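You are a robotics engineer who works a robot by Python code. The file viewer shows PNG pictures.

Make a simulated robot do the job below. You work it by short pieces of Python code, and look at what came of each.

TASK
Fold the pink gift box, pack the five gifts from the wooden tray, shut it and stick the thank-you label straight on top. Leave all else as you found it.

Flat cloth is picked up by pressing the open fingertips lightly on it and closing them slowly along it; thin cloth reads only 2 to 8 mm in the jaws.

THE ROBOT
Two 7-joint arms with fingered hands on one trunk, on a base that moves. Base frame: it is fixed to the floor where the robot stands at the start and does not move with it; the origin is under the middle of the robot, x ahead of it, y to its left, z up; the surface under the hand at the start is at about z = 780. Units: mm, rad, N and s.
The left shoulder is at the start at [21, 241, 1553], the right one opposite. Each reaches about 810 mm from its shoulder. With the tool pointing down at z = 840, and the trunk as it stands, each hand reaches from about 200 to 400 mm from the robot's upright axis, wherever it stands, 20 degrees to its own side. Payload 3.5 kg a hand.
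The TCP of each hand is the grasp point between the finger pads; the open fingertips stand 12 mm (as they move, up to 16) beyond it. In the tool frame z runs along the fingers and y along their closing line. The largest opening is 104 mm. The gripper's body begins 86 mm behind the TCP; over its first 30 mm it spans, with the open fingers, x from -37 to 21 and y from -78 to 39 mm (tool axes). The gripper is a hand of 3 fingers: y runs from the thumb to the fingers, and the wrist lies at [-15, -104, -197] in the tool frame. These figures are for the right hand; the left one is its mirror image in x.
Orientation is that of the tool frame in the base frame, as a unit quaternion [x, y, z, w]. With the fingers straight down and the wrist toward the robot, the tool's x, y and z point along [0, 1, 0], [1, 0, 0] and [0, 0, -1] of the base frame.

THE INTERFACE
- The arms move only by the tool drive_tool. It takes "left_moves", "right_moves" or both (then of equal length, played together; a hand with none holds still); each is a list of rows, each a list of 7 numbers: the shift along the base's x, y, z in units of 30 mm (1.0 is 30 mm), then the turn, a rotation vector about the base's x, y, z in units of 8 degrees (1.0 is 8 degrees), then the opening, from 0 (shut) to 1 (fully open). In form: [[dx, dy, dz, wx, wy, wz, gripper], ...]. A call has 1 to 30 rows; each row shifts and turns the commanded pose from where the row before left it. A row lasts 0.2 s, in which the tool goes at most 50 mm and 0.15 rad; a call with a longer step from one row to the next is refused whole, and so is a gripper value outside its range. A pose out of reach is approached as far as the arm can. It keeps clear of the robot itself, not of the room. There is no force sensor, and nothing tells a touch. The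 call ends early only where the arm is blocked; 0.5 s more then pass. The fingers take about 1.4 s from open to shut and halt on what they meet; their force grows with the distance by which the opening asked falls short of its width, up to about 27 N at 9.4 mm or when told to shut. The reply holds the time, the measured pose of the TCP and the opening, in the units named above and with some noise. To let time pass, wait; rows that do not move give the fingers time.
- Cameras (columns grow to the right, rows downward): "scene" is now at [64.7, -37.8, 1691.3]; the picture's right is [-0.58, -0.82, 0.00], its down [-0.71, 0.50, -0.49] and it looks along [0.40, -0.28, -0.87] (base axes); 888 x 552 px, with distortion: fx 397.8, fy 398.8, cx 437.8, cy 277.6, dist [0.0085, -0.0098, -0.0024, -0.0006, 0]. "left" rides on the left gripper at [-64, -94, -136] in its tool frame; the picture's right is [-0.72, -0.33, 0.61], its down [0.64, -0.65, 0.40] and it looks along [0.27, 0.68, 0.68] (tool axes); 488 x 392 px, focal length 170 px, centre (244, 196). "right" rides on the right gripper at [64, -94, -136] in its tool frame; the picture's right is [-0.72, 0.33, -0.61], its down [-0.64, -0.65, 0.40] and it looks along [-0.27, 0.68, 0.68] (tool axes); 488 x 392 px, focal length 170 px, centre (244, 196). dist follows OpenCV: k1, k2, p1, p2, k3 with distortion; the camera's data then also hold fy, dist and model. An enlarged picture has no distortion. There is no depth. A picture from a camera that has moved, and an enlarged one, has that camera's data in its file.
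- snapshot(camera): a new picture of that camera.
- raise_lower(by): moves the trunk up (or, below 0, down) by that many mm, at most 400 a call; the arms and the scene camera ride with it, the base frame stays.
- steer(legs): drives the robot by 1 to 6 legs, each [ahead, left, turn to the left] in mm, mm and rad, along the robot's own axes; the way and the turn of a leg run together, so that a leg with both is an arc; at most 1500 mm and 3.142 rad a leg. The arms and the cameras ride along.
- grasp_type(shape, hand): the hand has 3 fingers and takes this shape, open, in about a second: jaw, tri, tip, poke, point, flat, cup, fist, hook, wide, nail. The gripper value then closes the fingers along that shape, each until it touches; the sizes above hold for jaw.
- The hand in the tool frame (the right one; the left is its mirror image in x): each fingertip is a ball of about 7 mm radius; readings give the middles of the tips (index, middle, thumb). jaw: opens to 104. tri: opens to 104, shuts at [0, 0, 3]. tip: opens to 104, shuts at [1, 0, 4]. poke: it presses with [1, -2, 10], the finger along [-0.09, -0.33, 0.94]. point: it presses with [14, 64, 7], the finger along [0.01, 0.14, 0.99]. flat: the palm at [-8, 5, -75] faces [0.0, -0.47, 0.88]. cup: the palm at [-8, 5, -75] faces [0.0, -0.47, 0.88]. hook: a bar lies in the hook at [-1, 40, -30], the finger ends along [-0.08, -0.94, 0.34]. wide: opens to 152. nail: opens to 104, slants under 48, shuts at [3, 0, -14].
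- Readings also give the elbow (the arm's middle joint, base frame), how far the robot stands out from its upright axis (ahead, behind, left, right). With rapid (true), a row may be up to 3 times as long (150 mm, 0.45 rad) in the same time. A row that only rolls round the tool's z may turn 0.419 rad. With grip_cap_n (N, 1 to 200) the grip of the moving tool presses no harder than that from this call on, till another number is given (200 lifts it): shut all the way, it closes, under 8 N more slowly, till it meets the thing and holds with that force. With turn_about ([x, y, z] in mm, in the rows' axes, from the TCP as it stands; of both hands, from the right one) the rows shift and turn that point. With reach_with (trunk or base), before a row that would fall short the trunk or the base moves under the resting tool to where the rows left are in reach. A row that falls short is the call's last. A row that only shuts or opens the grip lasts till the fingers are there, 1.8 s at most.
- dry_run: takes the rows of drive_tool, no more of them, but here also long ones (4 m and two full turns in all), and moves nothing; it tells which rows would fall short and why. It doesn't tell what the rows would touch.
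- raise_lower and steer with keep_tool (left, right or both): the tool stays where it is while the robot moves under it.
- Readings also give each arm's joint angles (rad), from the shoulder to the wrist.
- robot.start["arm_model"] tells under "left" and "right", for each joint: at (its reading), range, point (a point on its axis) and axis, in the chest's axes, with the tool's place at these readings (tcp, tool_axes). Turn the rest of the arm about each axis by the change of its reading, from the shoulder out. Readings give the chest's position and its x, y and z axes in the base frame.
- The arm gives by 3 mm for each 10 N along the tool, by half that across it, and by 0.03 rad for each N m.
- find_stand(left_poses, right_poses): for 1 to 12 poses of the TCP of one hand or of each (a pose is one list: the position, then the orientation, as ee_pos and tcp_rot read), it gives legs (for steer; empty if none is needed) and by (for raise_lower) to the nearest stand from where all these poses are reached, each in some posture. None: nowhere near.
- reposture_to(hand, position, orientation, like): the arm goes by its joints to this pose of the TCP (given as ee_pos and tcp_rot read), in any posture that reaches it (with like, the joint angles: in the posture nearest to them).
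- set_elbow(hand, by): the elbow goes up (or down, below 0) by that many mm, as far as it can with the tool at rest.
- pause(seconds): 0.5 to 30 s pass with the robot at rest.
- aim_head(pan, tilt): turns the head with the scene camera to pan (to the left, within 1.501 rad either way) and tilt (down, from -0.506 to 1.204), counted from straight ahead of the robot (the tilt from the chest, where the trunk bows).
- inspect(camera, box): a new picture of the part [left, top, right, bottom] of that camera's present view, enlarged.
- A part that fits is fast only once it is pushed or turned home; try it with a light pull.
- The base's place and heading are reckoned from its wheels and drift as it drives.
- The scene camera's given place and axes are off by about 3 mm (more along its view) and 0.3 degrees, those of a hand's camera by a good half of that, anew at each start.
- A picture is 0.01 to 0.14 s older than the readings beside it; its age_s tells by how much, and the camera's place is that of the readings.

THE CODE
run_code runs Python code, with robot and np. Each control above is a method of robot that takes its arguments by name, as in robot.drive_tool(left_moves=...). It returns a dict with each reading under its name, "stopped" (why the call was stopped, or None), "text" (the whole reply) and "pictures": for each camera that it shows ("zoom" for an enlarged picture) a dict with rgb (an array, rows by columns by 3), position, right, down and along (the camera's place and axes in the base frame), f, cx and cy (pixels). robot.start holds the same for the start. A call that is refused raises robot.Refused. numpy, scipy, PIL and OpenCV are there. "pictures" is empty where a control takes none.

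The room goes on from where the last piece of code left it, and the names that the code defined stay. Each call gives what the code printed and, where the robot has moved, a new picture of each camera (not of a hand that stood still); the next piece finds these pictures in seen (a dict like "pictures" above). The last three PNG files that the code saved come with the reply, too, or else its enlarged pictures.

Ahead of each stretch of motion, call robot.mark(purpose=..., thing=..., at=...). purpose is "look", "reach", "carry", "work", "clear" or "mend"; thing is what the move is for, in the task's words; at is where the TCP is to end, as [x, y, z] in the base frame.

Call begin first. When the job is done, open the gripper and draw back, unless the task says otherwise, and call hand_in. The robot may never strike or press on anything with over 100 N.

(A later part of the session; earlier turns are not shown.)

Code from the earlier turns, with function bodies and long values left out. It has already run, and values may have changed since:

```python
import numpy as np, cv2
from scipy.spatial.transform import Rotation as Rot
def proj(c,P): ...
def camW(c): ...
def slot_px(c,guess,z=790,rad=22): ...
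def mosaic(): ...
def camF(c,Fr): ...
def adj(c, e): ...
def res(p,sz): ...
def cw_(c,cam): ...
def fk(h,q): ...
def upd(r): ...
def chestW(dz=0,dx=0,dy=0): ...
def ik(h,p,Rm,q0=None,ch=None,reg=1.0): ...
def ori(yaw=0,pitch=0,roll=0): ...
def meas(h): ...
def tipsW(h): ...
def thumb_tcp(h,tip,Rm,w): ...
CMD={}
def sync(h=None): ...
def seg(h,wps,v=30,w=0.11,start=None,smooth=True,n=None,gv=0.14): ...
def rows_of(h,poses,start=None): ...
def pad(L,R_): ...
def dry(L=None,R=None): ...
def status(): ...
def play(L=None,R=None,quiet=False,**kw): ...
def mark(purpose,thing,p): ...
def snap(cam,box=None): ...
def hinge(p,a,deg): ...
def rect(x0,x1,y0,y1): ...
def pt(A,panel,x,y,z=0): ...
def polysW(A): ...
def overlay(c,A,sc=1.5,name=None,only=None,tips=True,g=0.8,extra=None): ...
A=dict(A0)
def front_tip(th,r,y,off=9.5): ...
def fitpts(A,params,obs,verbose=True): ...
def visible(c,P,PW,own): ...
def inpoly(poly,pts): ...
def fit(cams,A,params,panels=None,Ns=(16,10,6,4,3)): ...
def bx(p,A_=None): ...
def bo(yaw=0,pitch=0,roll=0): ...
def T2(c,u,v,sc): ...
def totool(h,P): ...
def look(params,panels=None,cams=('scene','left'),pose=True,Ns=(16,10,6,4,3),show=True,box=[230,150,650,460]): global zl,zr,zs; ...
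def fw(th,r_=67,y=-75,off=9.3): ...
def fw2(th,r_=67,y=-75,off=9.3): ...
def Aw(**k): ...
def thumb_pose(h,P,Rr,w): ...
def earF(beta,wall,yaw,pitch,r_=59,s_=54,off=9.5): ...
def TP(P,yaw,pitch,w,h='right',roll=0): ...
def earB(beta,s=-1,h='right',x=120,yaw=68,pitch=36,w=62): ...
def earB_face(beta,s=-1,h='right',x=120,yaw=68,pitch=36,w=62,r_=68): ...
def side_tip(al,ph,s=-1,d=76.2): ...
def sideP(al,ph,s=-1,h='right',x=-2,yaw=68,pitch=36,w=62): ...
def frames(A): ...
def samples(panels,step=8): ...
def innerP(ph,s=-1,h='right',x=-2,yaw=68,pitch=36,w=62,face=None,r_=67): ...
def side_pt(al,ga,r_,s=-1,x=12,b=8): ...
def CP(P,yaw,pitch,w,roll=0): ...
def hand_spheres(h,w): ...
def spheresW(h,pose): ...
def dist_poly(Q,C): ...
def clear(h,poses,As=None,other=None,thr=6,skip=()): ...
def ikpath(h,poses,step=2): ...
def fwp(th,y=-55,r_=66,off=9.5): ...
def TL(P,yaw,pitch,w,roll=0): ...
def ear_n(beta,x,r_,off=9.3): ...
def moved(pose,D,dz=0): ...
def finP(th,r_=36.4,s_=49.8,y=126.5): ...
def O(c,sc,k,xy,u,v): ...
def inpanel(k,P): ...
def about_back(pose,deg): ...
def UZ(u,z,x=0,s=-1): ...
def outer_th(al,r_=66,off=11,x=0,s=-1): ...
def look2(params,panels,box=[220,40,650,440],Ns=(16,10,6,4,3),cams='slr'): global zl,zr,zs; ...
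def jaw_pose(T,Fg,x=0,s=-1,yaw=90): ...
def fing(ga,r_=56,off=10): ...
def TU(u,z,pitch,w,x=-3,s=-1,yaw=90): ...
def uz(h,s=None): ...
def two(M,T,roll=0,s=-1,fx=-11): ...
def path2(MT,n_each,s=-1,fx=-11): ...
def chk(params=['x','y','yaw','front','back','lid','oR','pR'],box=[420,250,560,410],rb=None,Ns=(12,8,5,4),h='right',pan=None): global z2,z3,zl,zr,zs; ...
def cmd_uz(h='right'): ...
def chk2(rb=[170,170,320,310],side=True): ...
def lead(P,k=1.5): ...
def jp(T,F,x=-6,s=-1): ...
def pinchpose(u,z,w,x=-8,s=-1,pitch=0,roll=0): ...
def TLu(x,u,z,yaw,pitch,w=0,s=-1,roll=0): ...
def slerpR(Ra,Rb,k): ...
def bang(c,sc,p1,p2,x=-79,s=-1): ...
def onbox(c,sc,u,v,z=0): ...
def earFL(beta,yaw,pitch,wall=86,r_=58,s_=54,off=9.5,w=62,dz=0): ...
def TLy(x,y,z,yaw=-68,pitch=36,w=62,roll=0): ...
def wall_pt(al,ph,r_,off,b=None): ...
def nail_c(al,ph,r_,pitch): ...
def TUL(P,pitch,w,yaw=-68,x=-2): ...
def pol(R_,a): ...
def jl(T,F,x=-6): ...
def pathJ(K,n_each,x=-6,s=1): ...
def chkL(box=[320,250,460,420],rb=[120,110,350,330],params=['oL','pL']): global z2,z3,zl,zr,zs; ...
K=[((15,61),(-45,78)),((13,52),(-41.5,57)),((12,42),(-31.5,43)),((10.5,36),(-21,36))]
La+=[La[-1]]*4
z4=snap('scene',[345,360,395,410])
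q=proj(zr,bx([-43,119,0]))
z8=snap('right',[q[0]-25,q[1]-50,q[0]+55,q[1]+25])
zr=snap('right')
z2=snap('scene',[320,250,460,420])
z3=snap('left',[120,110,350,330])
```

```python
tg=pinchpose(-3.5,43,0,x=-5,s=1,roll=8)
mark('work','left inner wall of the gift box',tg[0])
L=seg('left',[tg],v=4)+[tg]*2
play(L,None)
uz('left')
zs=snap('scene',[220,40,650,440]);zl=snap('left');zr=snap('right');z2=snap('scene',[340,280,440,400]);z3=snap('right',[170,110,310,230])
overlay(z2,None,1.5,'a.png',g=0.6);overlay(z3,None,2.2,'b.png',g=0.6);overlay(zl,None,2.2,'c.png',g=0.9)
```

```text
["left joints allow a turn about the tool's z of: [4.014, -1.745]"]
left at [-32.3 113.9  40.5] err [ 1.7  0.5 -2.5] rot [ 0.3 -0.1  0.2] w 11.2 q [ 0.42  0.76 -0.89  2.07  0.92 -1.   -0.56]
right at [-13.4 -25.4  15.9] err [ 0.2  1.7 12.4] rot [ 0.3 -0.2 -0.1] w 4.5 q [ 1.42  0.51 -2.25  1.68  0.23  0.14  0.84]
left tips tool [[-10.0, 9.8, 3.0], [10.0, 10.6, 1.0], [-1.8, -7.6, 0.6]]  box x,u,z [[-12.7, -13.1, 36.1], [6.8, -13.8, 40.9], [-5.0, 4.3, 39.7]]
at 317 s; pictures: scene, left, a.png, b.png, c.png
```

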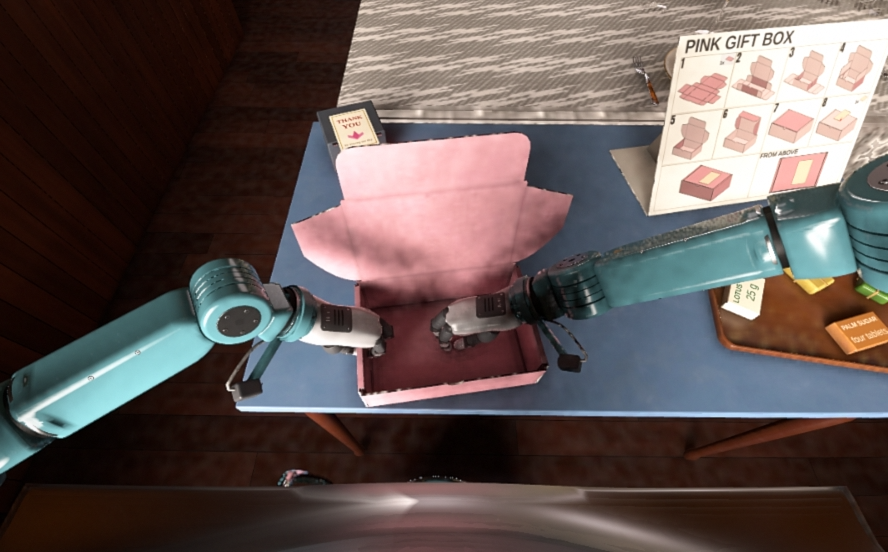

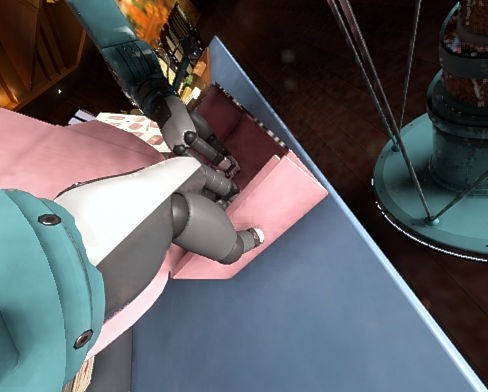

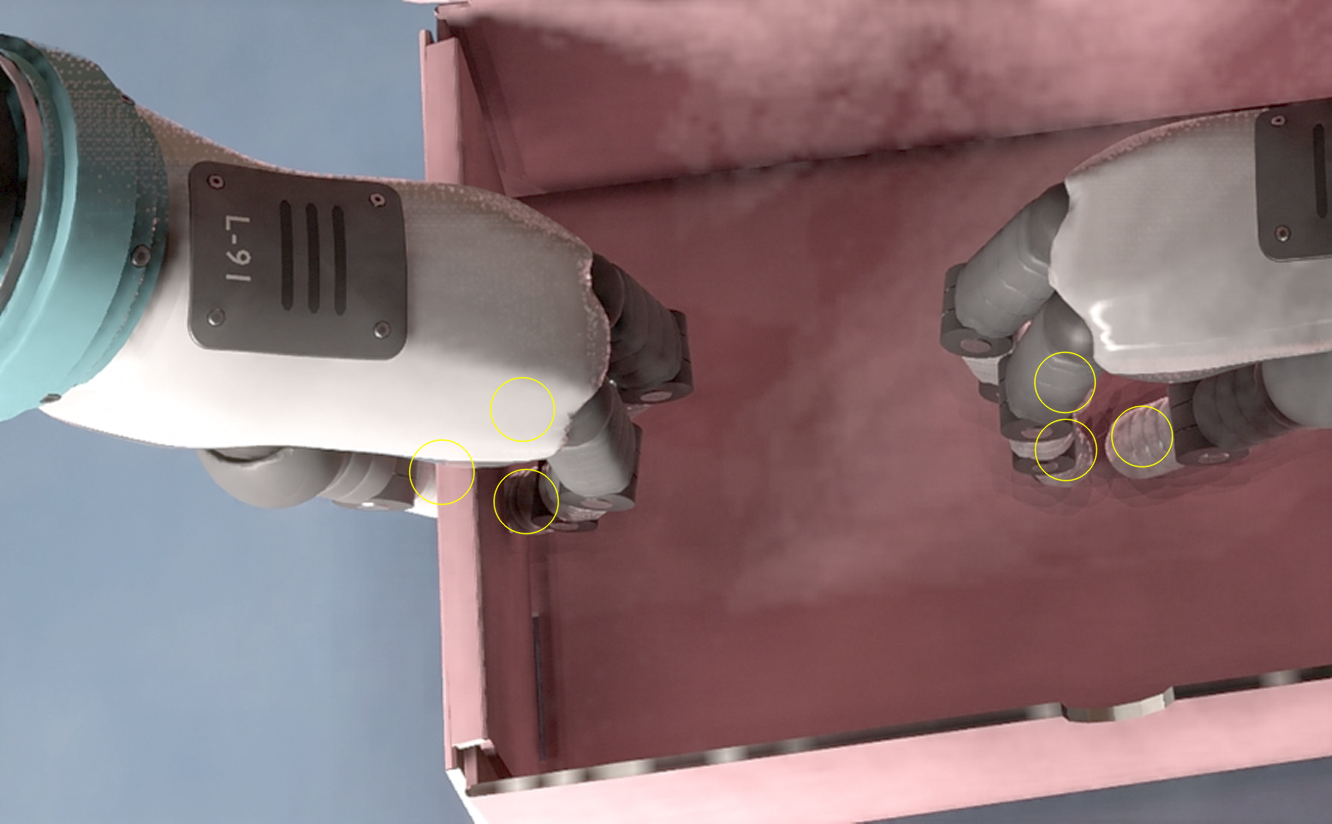

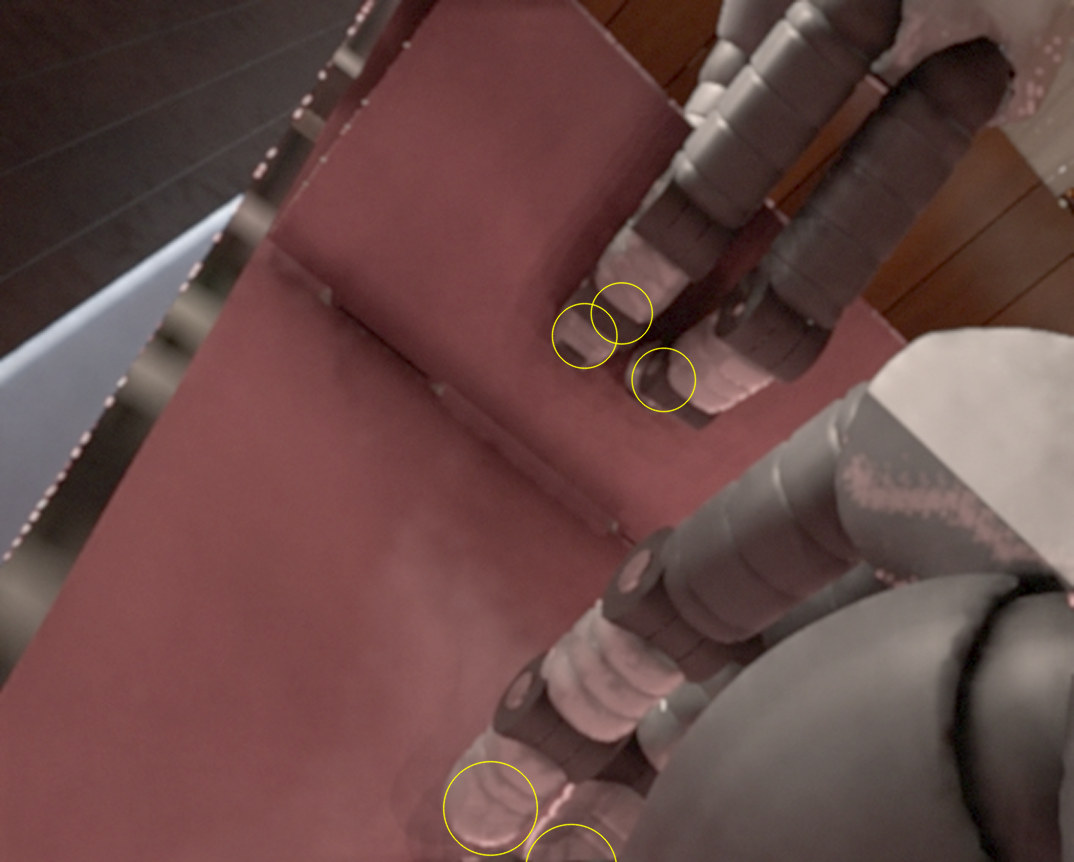

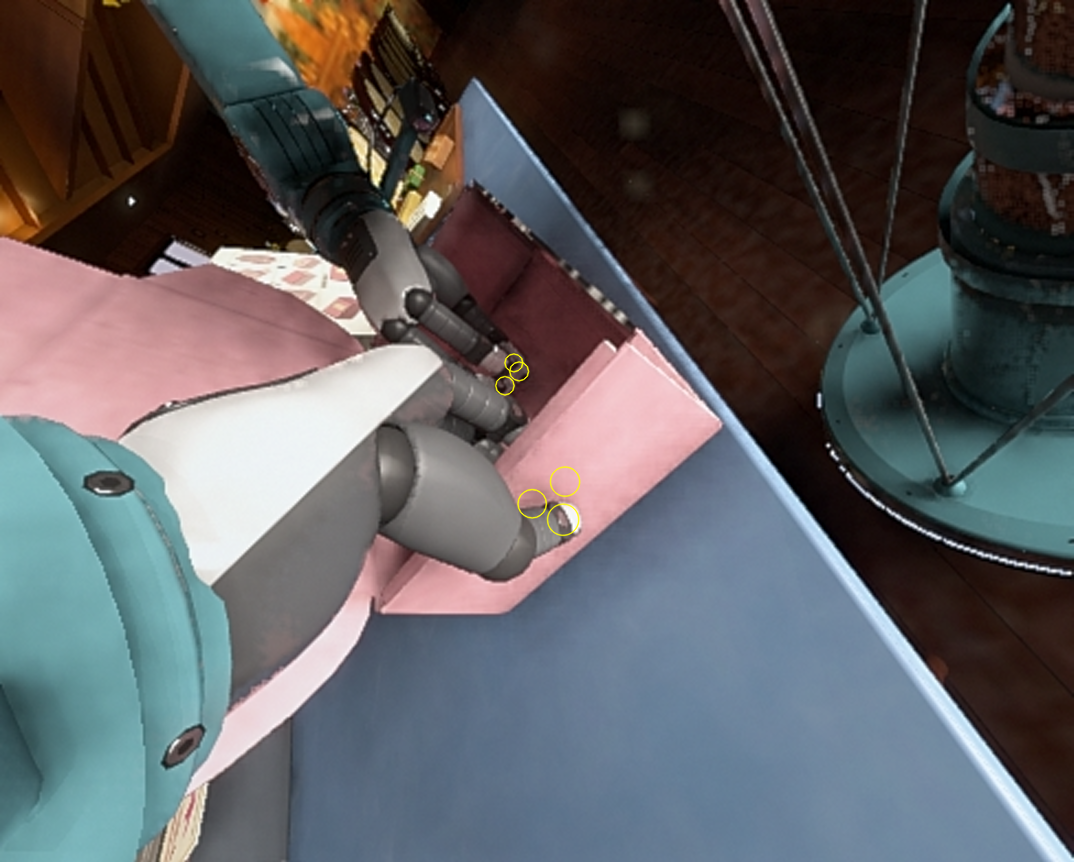

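```python
z4=snap('right',[195,135,255,185]);z5=snap('scene',[350,345,410,400]);z6=snap('scene',[480,300,560,390])
def st(c,lo=1,hi=99,g=0.8):
    im=c['rgb'].astype(float);a,b=np.percentile(im,[lo,hi]);return dict(c,rgb=(np.clip((im-a)/(b-a),0,1)**g*255).astype(np.uint8))
overlay(st(z4),None,2,'a.png',g=1,tips=False);overlay(st(z5,1,70),None,1.3,'b.png',g=1,tips=False);overlay(st(z6,1,70),None,1.3,'c.png',g=1,tips=False)
```

```text
at 317 s; pictures: a.png, b.png, c.png
```

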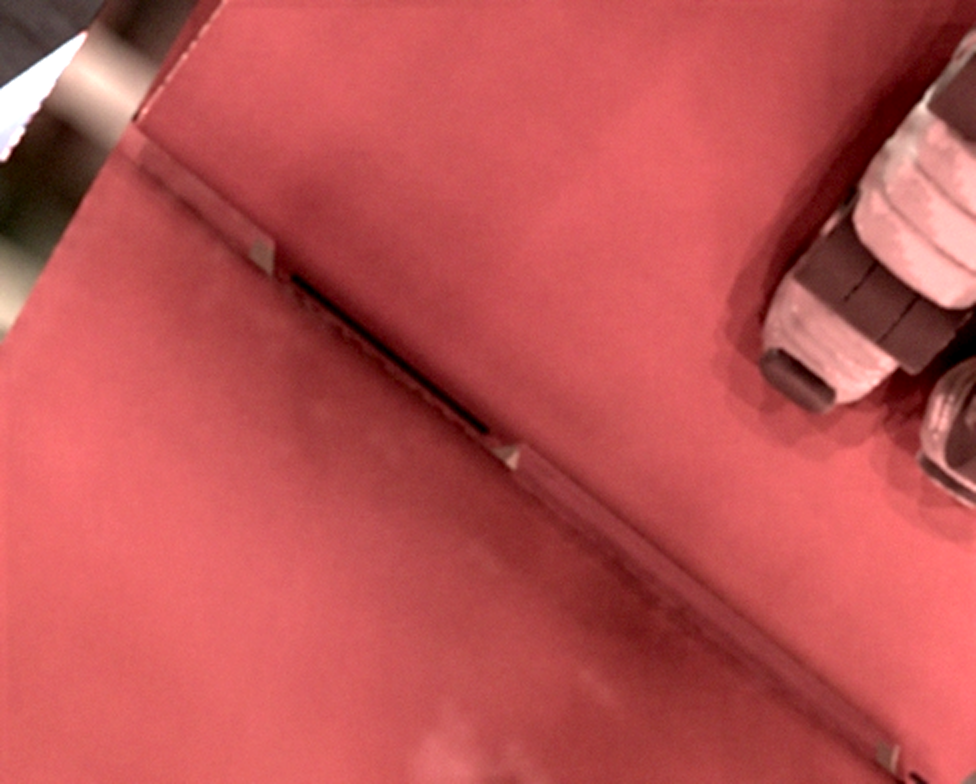

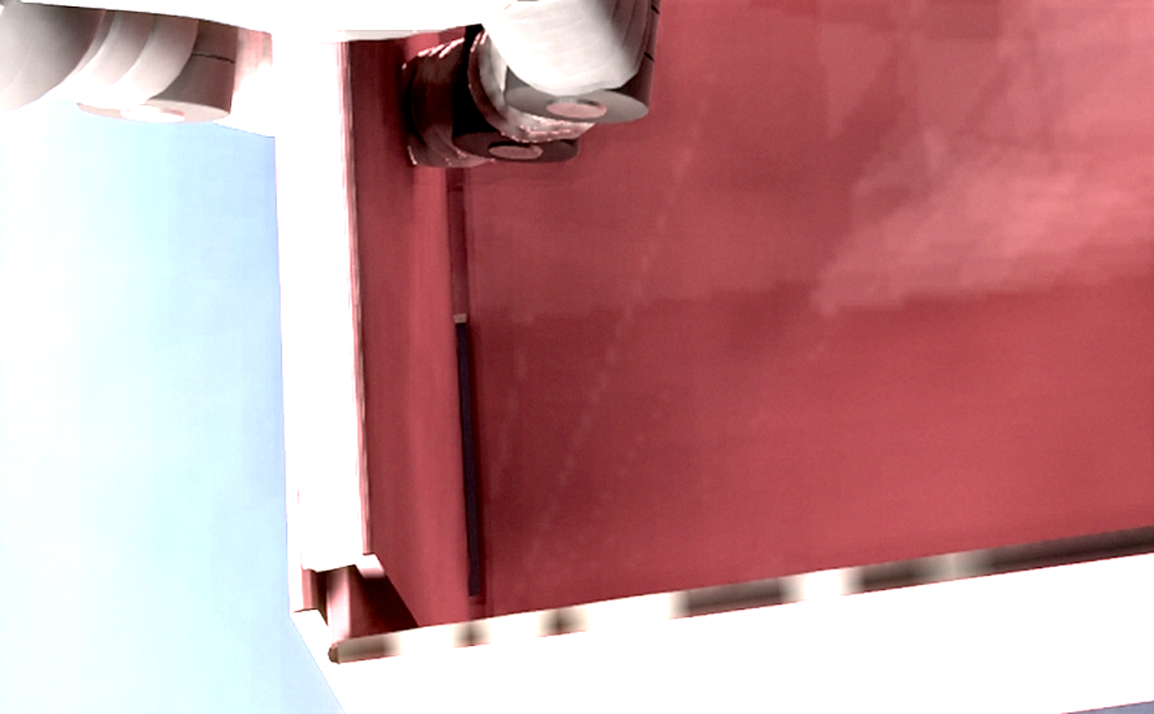

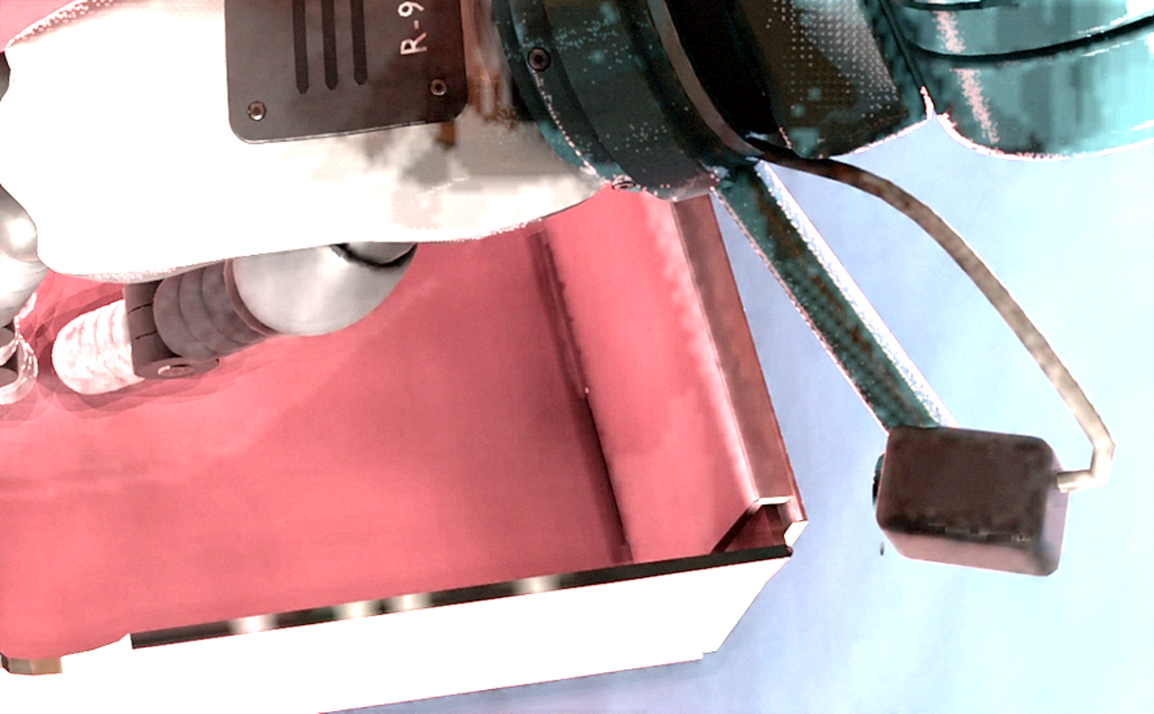

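```python
Bi=np.linalg.inv(frames(A)['base'])
def inbox(ps):
    Bi=np.linalg.inv(frames(A)['base'])
    R0=np.array([[0,1,0],[1,0,0],[0,0,-1.]]).T
    e=Rot.from_matrix(Bi[:3,:3]@ps[1]@R0.T).as_euler('ZYX',degrees=True)
    return (Bi@np.r_[ps[0],1])[:3].round(1).tolist(),[round(e[0],1),round(-e[1],1),round(e[2],1)],round(ps[2]*104,1)
for k in ['p', 'tgt', 'pre', 'w_', 'pL', 'ml', 'Pt', 'HOLD', 'tg']:
    try: print(k,inbox(globals()[k]))
    except Exception as e: print(k,e)
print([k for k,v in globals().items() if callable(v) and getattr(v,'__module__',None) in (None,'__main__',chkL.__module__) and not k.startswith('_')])
```

```text
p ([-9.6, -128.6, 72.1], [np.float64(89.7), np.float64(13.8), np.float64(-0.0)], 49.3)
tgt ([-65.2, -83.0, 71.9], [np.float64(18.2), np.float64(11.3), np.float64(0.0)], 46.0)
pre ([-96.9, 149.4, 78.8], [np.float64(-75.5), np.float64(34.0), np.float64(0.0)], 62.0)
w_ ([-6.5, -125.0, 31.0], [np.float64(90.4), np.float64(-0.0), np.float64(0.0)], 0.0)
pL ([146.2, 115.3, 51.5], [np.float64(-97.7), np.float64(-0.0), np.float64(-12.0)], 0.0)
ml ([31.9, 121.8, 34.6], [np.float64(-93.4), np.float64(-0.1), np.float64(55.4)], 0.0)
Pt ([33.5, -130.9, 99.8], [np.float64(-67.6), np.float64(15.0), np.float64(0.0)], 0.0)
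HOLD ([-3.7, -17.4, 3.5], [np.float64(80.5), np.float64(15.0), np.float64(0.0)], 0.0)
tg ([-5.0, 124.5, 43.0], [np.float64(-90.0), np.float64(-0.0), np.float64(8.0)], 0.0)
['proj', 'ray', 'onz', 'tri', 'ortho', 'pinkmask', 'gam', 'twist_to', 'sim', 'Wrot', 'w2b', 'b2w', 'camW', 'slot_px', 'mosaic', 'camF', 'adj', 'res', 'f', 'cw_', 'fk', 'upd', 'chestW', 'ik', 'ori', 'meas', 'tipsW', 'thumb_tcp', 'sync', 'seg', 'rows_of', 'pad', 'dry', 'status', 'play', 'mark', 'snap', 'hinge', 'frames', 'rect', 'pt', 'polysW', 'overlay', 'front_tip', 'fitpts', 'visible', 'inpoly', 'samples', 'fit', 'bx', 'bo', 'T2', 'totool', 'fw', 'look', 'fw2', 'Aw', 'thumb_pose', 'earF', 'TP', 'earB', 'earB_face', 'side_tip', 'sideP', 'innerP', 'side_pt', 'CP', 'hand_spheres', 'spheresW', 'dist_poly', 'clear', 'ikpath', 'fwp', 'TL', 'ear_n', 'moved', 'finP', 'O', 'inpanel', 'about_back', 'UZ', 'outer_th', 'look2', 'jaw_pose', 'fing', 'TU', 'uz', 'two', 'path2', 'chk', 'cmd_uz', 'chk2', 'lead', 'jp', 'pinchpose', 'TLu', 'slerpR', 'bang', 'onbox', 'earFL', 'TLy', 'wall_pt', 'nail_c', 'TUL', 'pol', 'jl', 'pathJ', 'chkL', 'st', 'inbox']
at 317 s; pictures: none, as the robot has not moved
```

```python
tl1=pinchpose(-4,36,0,x=-5,s=1,roll=12);tl2=pinchpose(-4,31,0,x=-6,s=1,roll=25)
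r1=CP([0,-5,40],80,15,3);r2=CP([28,70,98],84,12,3);r3=CP([32,114,100],88,8,3)
R=seg('right',[r1,r2,r3],v=22);L=seg('left',[tl1,tl2],n=len(R))
clear('right',R,other=L,thr=12,skip=('base',));clear('left',L,other=R,thr=8,skip=('oL','iL','bL','eFL','eBL'));dry(L,R);ikpath('left',L);ikpath('right',R)
```

```text
clear right 9 {'eBL': (10.0, 'tip', 8), 'oL': (9.9, 'tip', 8), 'bL': (8.0, 'tip', 8), 'iL': (7.3, 'tip', 8)}
clear left 9 {}
DRY 9 every row is in reach
left fingertips at the last pose, as now bent (base frame): [[453.0, -613.0, 806.0], [455.0, -595.0, 815.0], [435.0, -605.0, 811.0]]
right fingertips at the last pose, as now bent (base frame): [[447.0, -572.0, 880.0], [449.0, -555.0, 880.0], [466.0, -569.0, 879.0]]
ik left max err 0.0 q end [ 0.23  0.77 -0.88  2.17  0.49 -0.84 -0.54] elbow [-278.  436.  232.]
ik right max err 0.0 q end [ 1.82 -0.06 -2.42  1.53  0.44  0.2   1.2 ] elbow [ -28. -205.  483.]
at 317 s; pictures: scene
```

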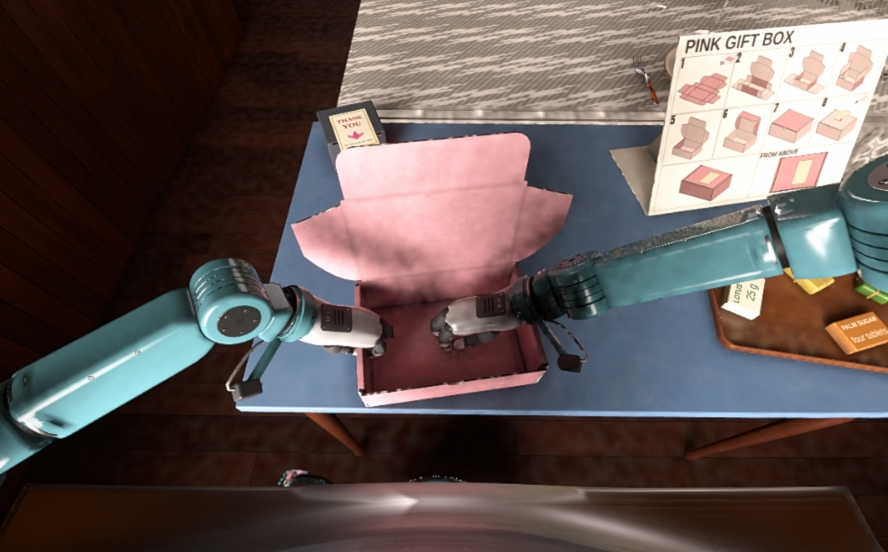

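```python
mark('work','left inner wall of the gift box',r3[0])
play(L,R)
chkL(box=[330,260,450,410],params=None);uz('right')
z4=snap('right');overlay(z4,A,2.2,'c.png',g=0.7)
```

```text
["left joints allow a turn about the tool's z of: [1.047, -1.222]", "right joints allow a turn about the tool's z of: [2.967, -1.222]"]
left at [-34.7 111.5  36.8] err [ 0.2 -1.3  5.8] rot [-0.7 -0.3 -0. ] w 11.1 q [ 0.23  0.78 -0.88  2.19  0.48 -0.84 -0.52]
right at [  3.4 107.2 101.8] err [-0.7 -0.8  1.8] rot [ 0.2 -0.1 -0.1] w 3.0 q [ 1.82 -0.05 -2.42  1.55  0.46  0.18  1.17]
{'x': -12.1, 'y': -13.8, 'yaw': 7.2, 'front': 85.7, 'back': 83.5, 'lid': -0.8} n [288, 263, 37] rms 0.61
left tips tool [[-5.1, 10.3, 2.8], [9.3, 12.2, 2.3], [0.6, -7.9, 1.7]]  box x,u,z [[-10.0, -11.3, 32.2], [2.8, -13.0, 38.8], [-5.5, 7.0, 35.4]]
right tips tool [[5.7, 8.0, 3.2], [-11.4, 8.2, 3.8], [0.9, -10.2, 2.3]]  box x,u,z [[25.2, -254.5, 99.8], [42.3, -254.3, 99.2], [29.5, -236.3, 98.1]]
at 319 s; pictures: scene, right, left, a.png, b.png, c.png
```

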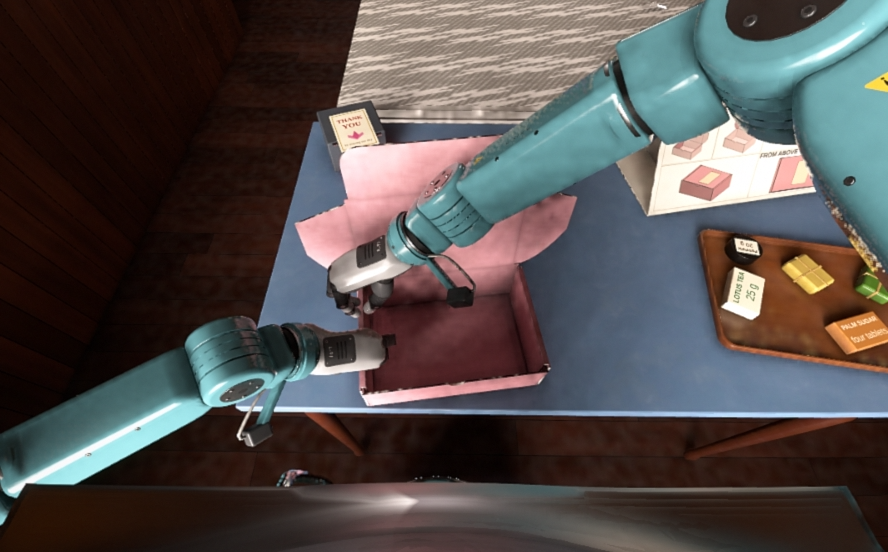

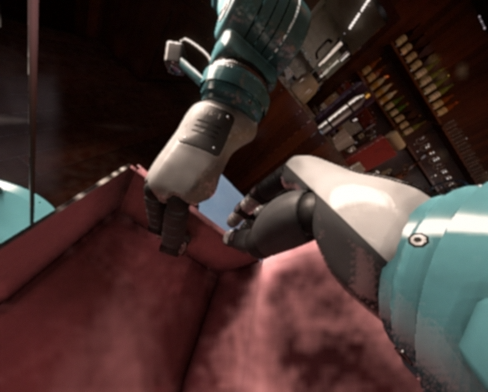

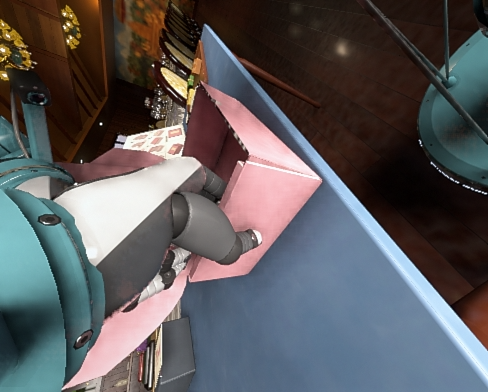

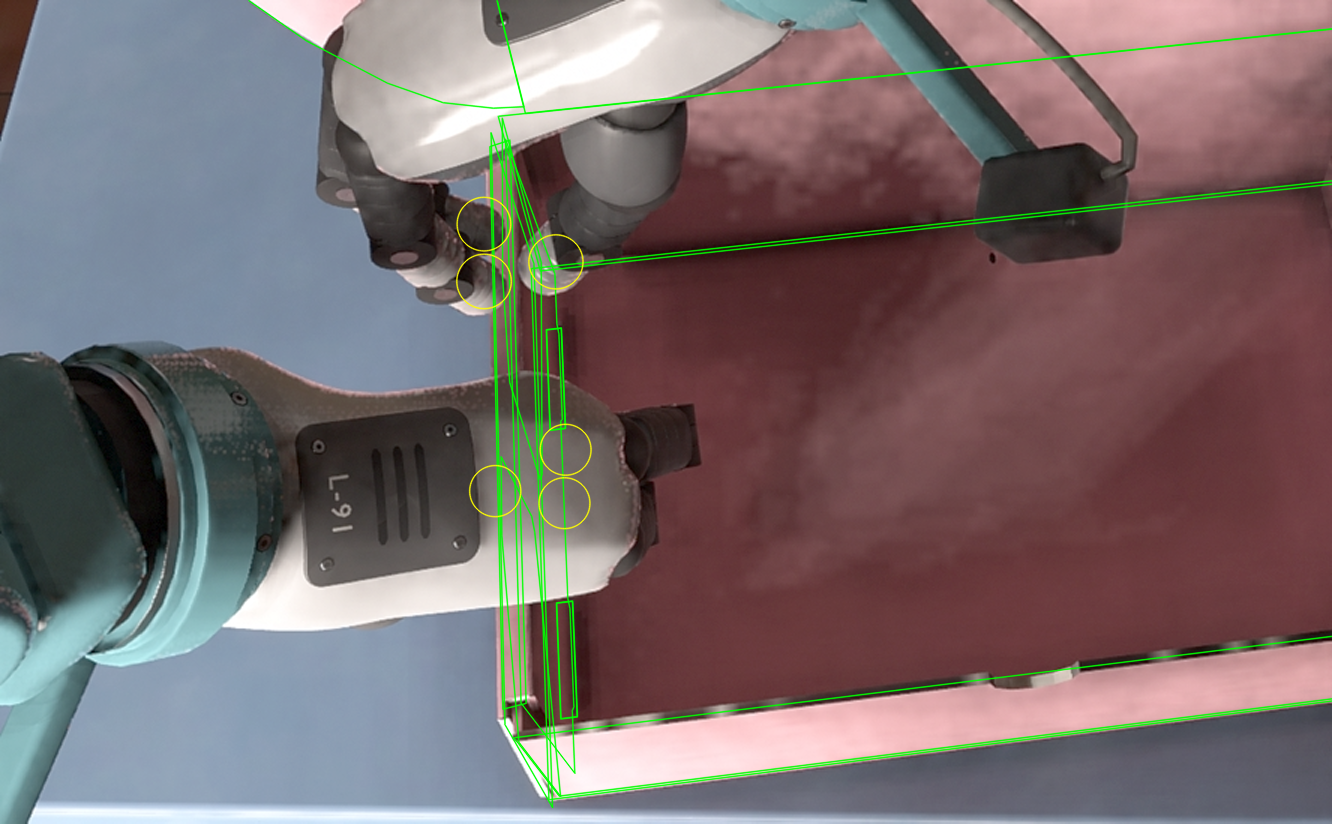

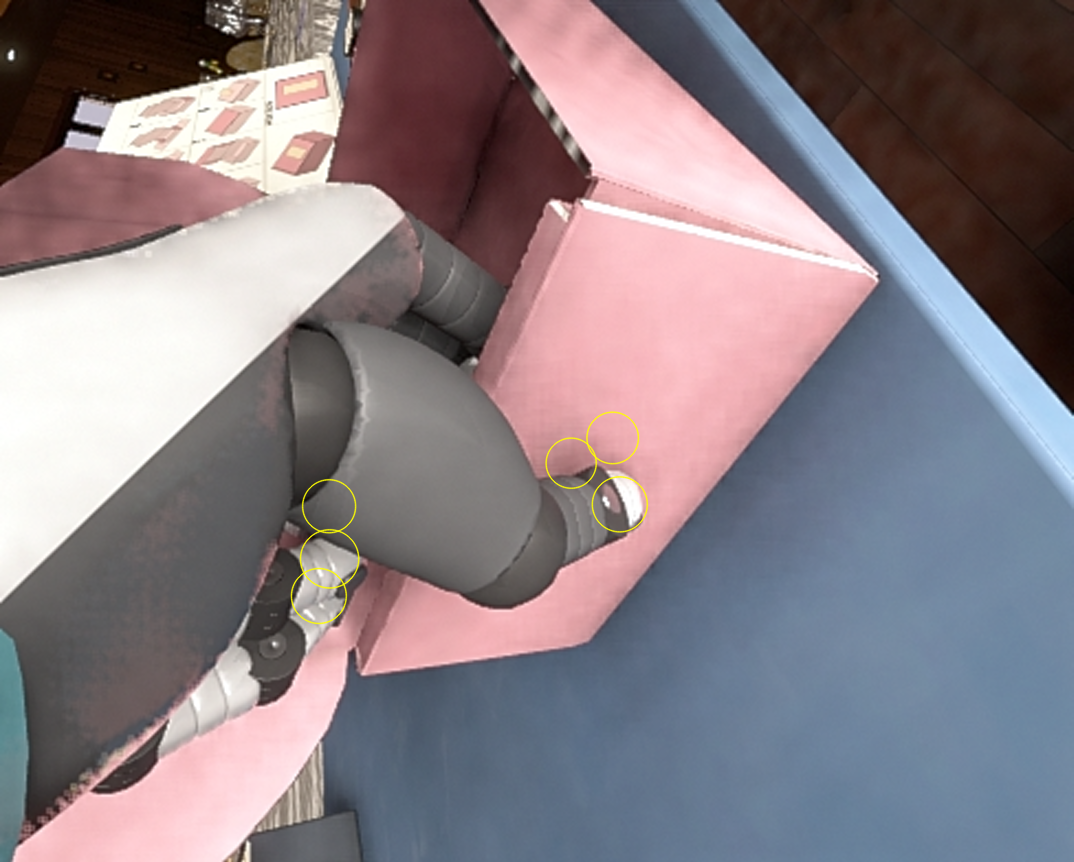

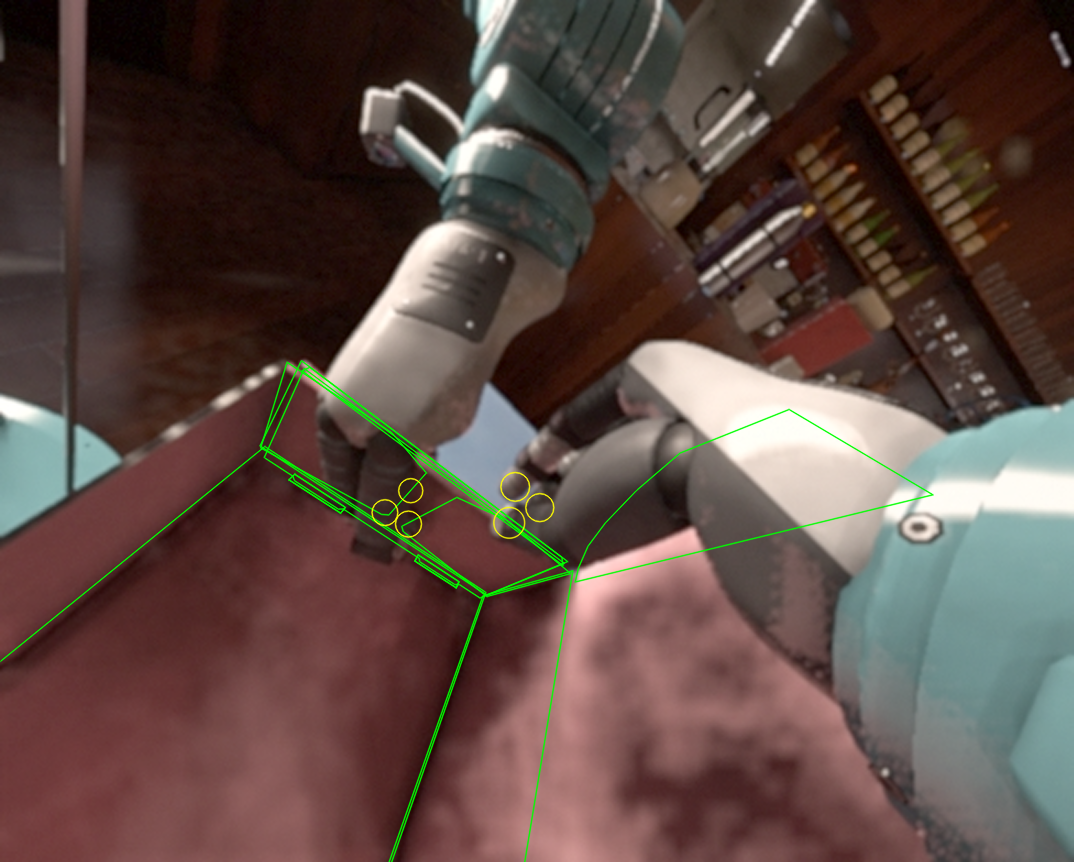

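```python
Bm=frames(A)['base'][:3,:3]
p0,R0_,g0=CMD['right']
c1=(p0+Bm@np.array([0,-3.3,-11]),R0_,g0);c2=(p0+Bm@np.array([0,-3.3,-28]),R0_,g0)
mark('work','top of the left inner wall',c2[0])
R=seg('right',[c1],v=8)+seg('right',[c2],start=c1,v=5)+[c2]*2
play(None,R)
uz('right',1);uz('left')
z4=snap('right',[110,190,250,290]);z5=snap('scene',[345,335,415,405]);z6=snap('left',[150,110,330,300])
overlay(st(z4,1,90),None,2,'a.png',g=1,tips=False);overlay(st(z5,1,70),None,1.3,'b.png',g=1,tips=False);overlay(z6,None,2.2,'c.png',g=1,tips=False)
```

```text
["right joints allow a turn about the tool's z of: [1.571, -1.222]"]
left at [-34.8 111.5  36.5] err [ 0.1 -1.2  5.5] rot [-0.5 -0.4 -0. ] w 11.1 q [ 0.23  0.78 -0.88  2.19  0.48 -0.84 -0.52]
right at [  2.6 106.9  87.9] err [-1.9  2.2 15.9] rot [ 0.9 -0.5  0.1] w 4.2 q [ 1.75 -0.02 -2.39  1.52  0.3   0.17  1.27]
right tips tool [[6.0, 9.7, 4.1], [-11.1, 5.3, 0.6], [-0.1, -8.7, 2.7]]  box x,u,z [[24.0, 0.2, 85.3], [41.0, -5.1, 88.2], [29.7, -18.4, 83.9]]
left tips tool [[-5.1, 10.3, 2.8], [11.0, 11.4, 2.0], [0.6, -7.9, 1.7]]  box x,u,z [[-10.1, -11.2, 31.9], [4.1, -12.1, 39.5], [-5.6, 7.1, 35.1]]
at 322 s; pictures: scene, right, a.png, b.png, c.png
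```

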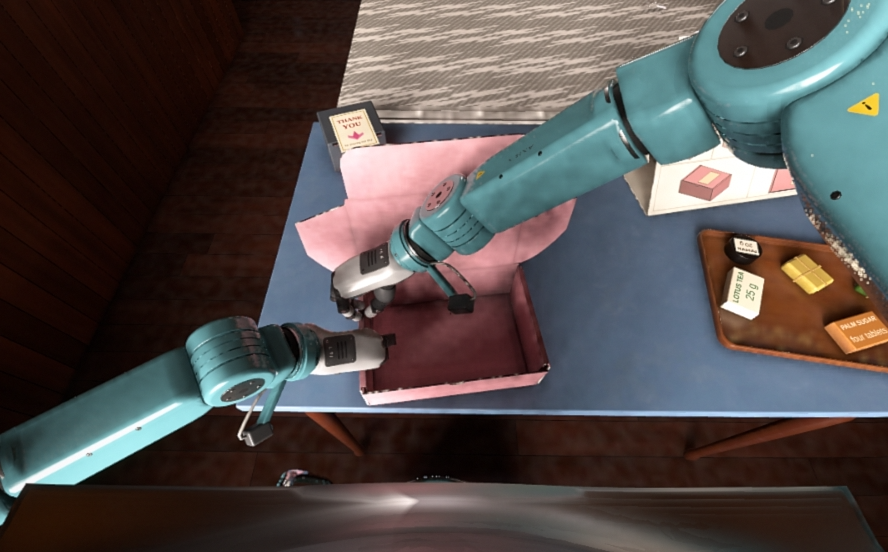

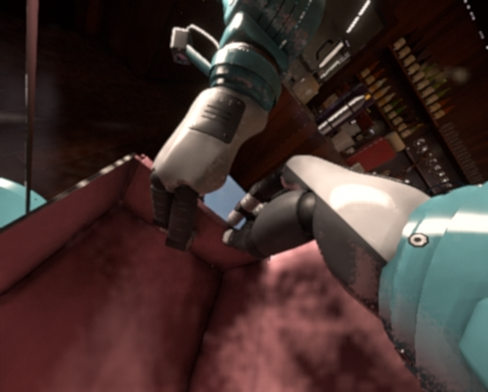

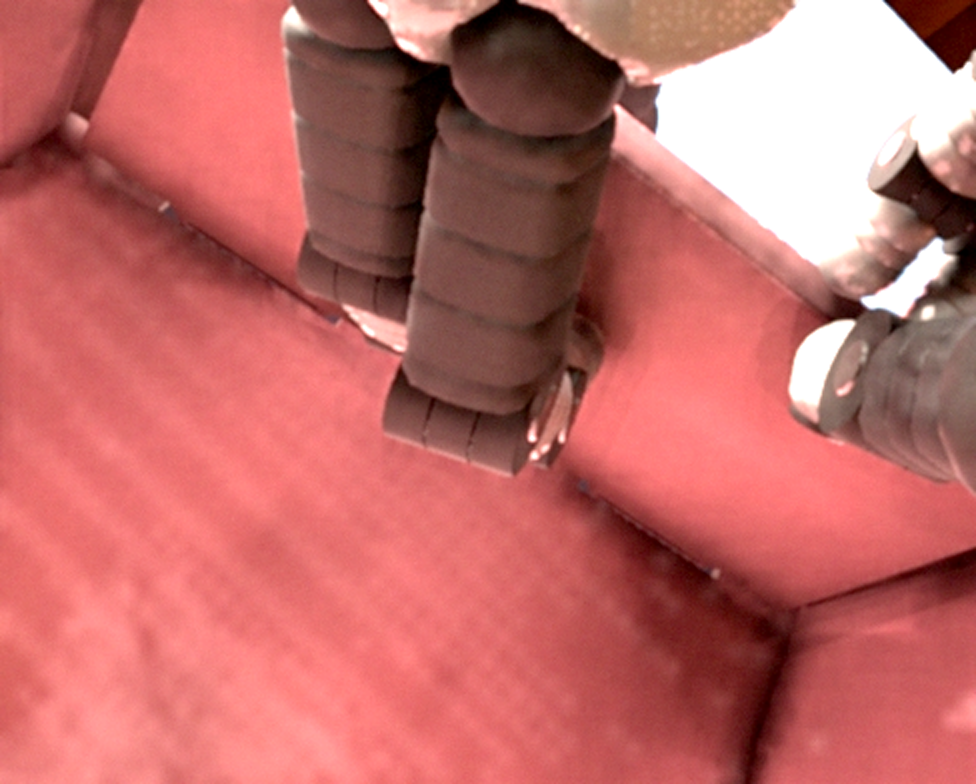

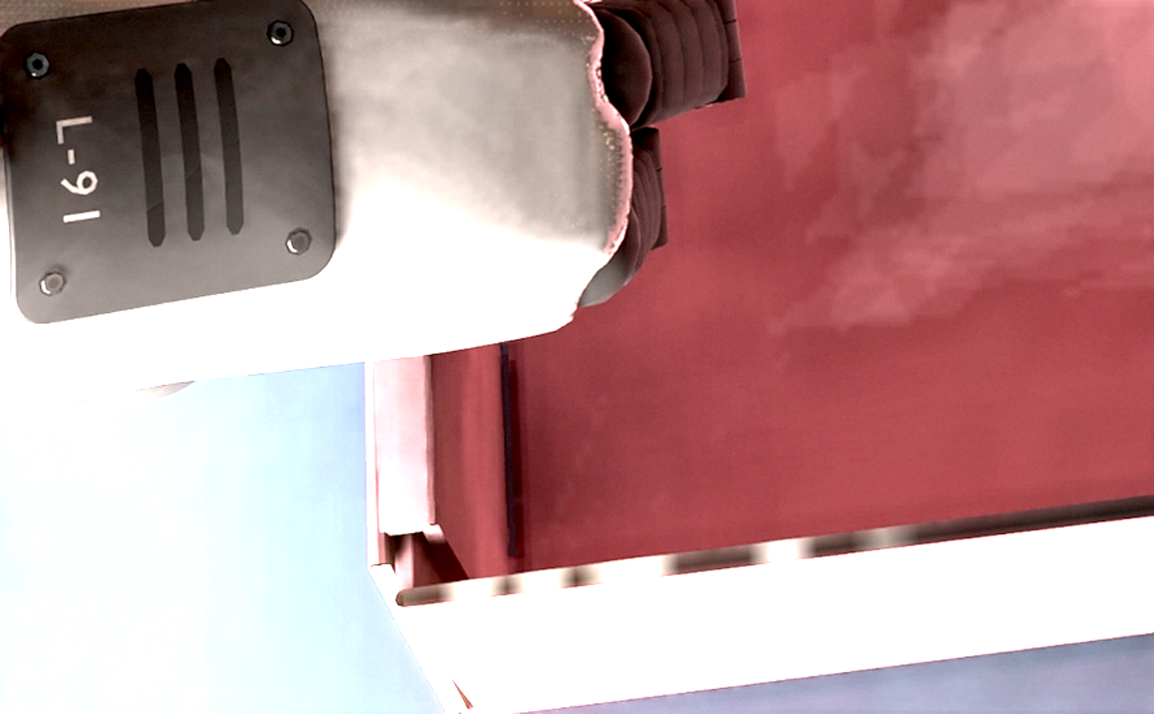

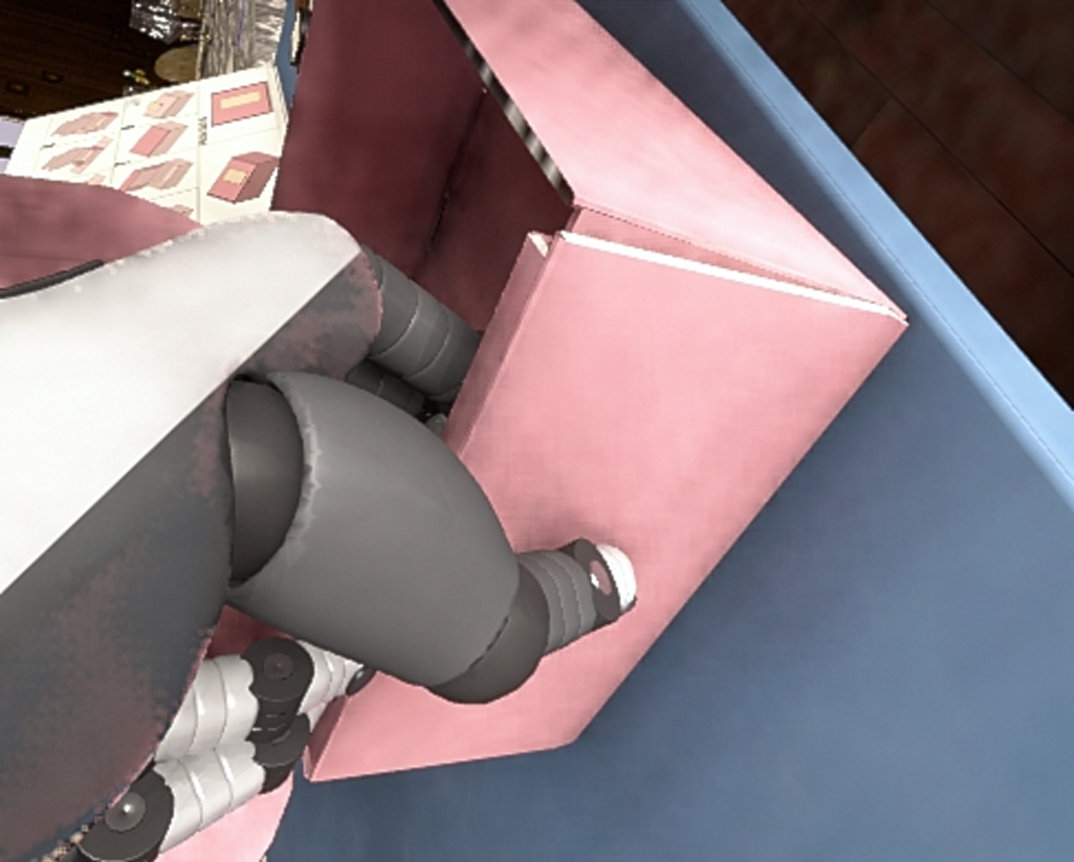

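```python
l1=pinchpose(-4,38,40,x=-6,s=1,roll=25)
mark('clear','left side wall of the gift box',l1[0])
pl,Rl,gl=CMD['left']
L=[(l1[0],Rl,0.12),(l1[0],Rl,0.25),(l1[0],Rl,0.36),(l1[0],Rl,0.36)]
L+=[L[-1]]*3
c3=(c1[0]+[0,0,12],c1[1],c1[2])
R=[c2]*4+seg('right',[c3],start=c2,n=3)
play(L,R)
uz('right',1);uz('left')
z4=snap('right',[110,190,250,290]);z5=snap('scene',[345,335,415,405]);z6=snap('left',[150,110,330,300])
overlay(st(z4,1,90),None,2,'a.png',g=1,tips=False);overlay(st(z5,1,70),None,1.3,'b.png',g=1,tips=False);overlay(z6,None,2.2,'c.png',g=1,tips=False)
```

```text
["left joints allow a turn about the tool's z of: [1.047, -1.222]", "right joints allow a turn about the tool's z of: [2.967, -1.396]"]
left at [-33.  105.8  37.6] err [ 0.7 -2.7 -0.4] rot [-0.1 -0.   0. ] w 35.0 q [ 0.24  0.76 -0.89  2.19  0.47 -0.87 -0.51]
right at [  5.4 104.3 102.8] err [ 0.9 -0.3  1.8] rot [-0.2 -0.2 -0.1] w 3.5 q [ 1.82 -0.02 -2.4   1.57  0.32  0.17  1.3 ]
right tips tool [[5.6, 9.0, 4.2], [-10.6, 11.3, 4.6], [-0.1, -8.7, 2.7]]  box x,u,z [[26.9, -3.4, 99.8], [43.2, -1.6, 99.8], [32.1, -21.3, 98.9]]
left tips tool [[-6.2, 26.1, 4.0], [10.4, 25.8, 3.8], [-0.7, -25.7, 2.4]]  box x,u,z [[-9.3, -32.9, 31.4], [5.6, -32.5, 38.6], [-5.5, 18.9, 35.1]]
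at 324 s; pictures: scene, right, left, a.png, b.png, c.png
```

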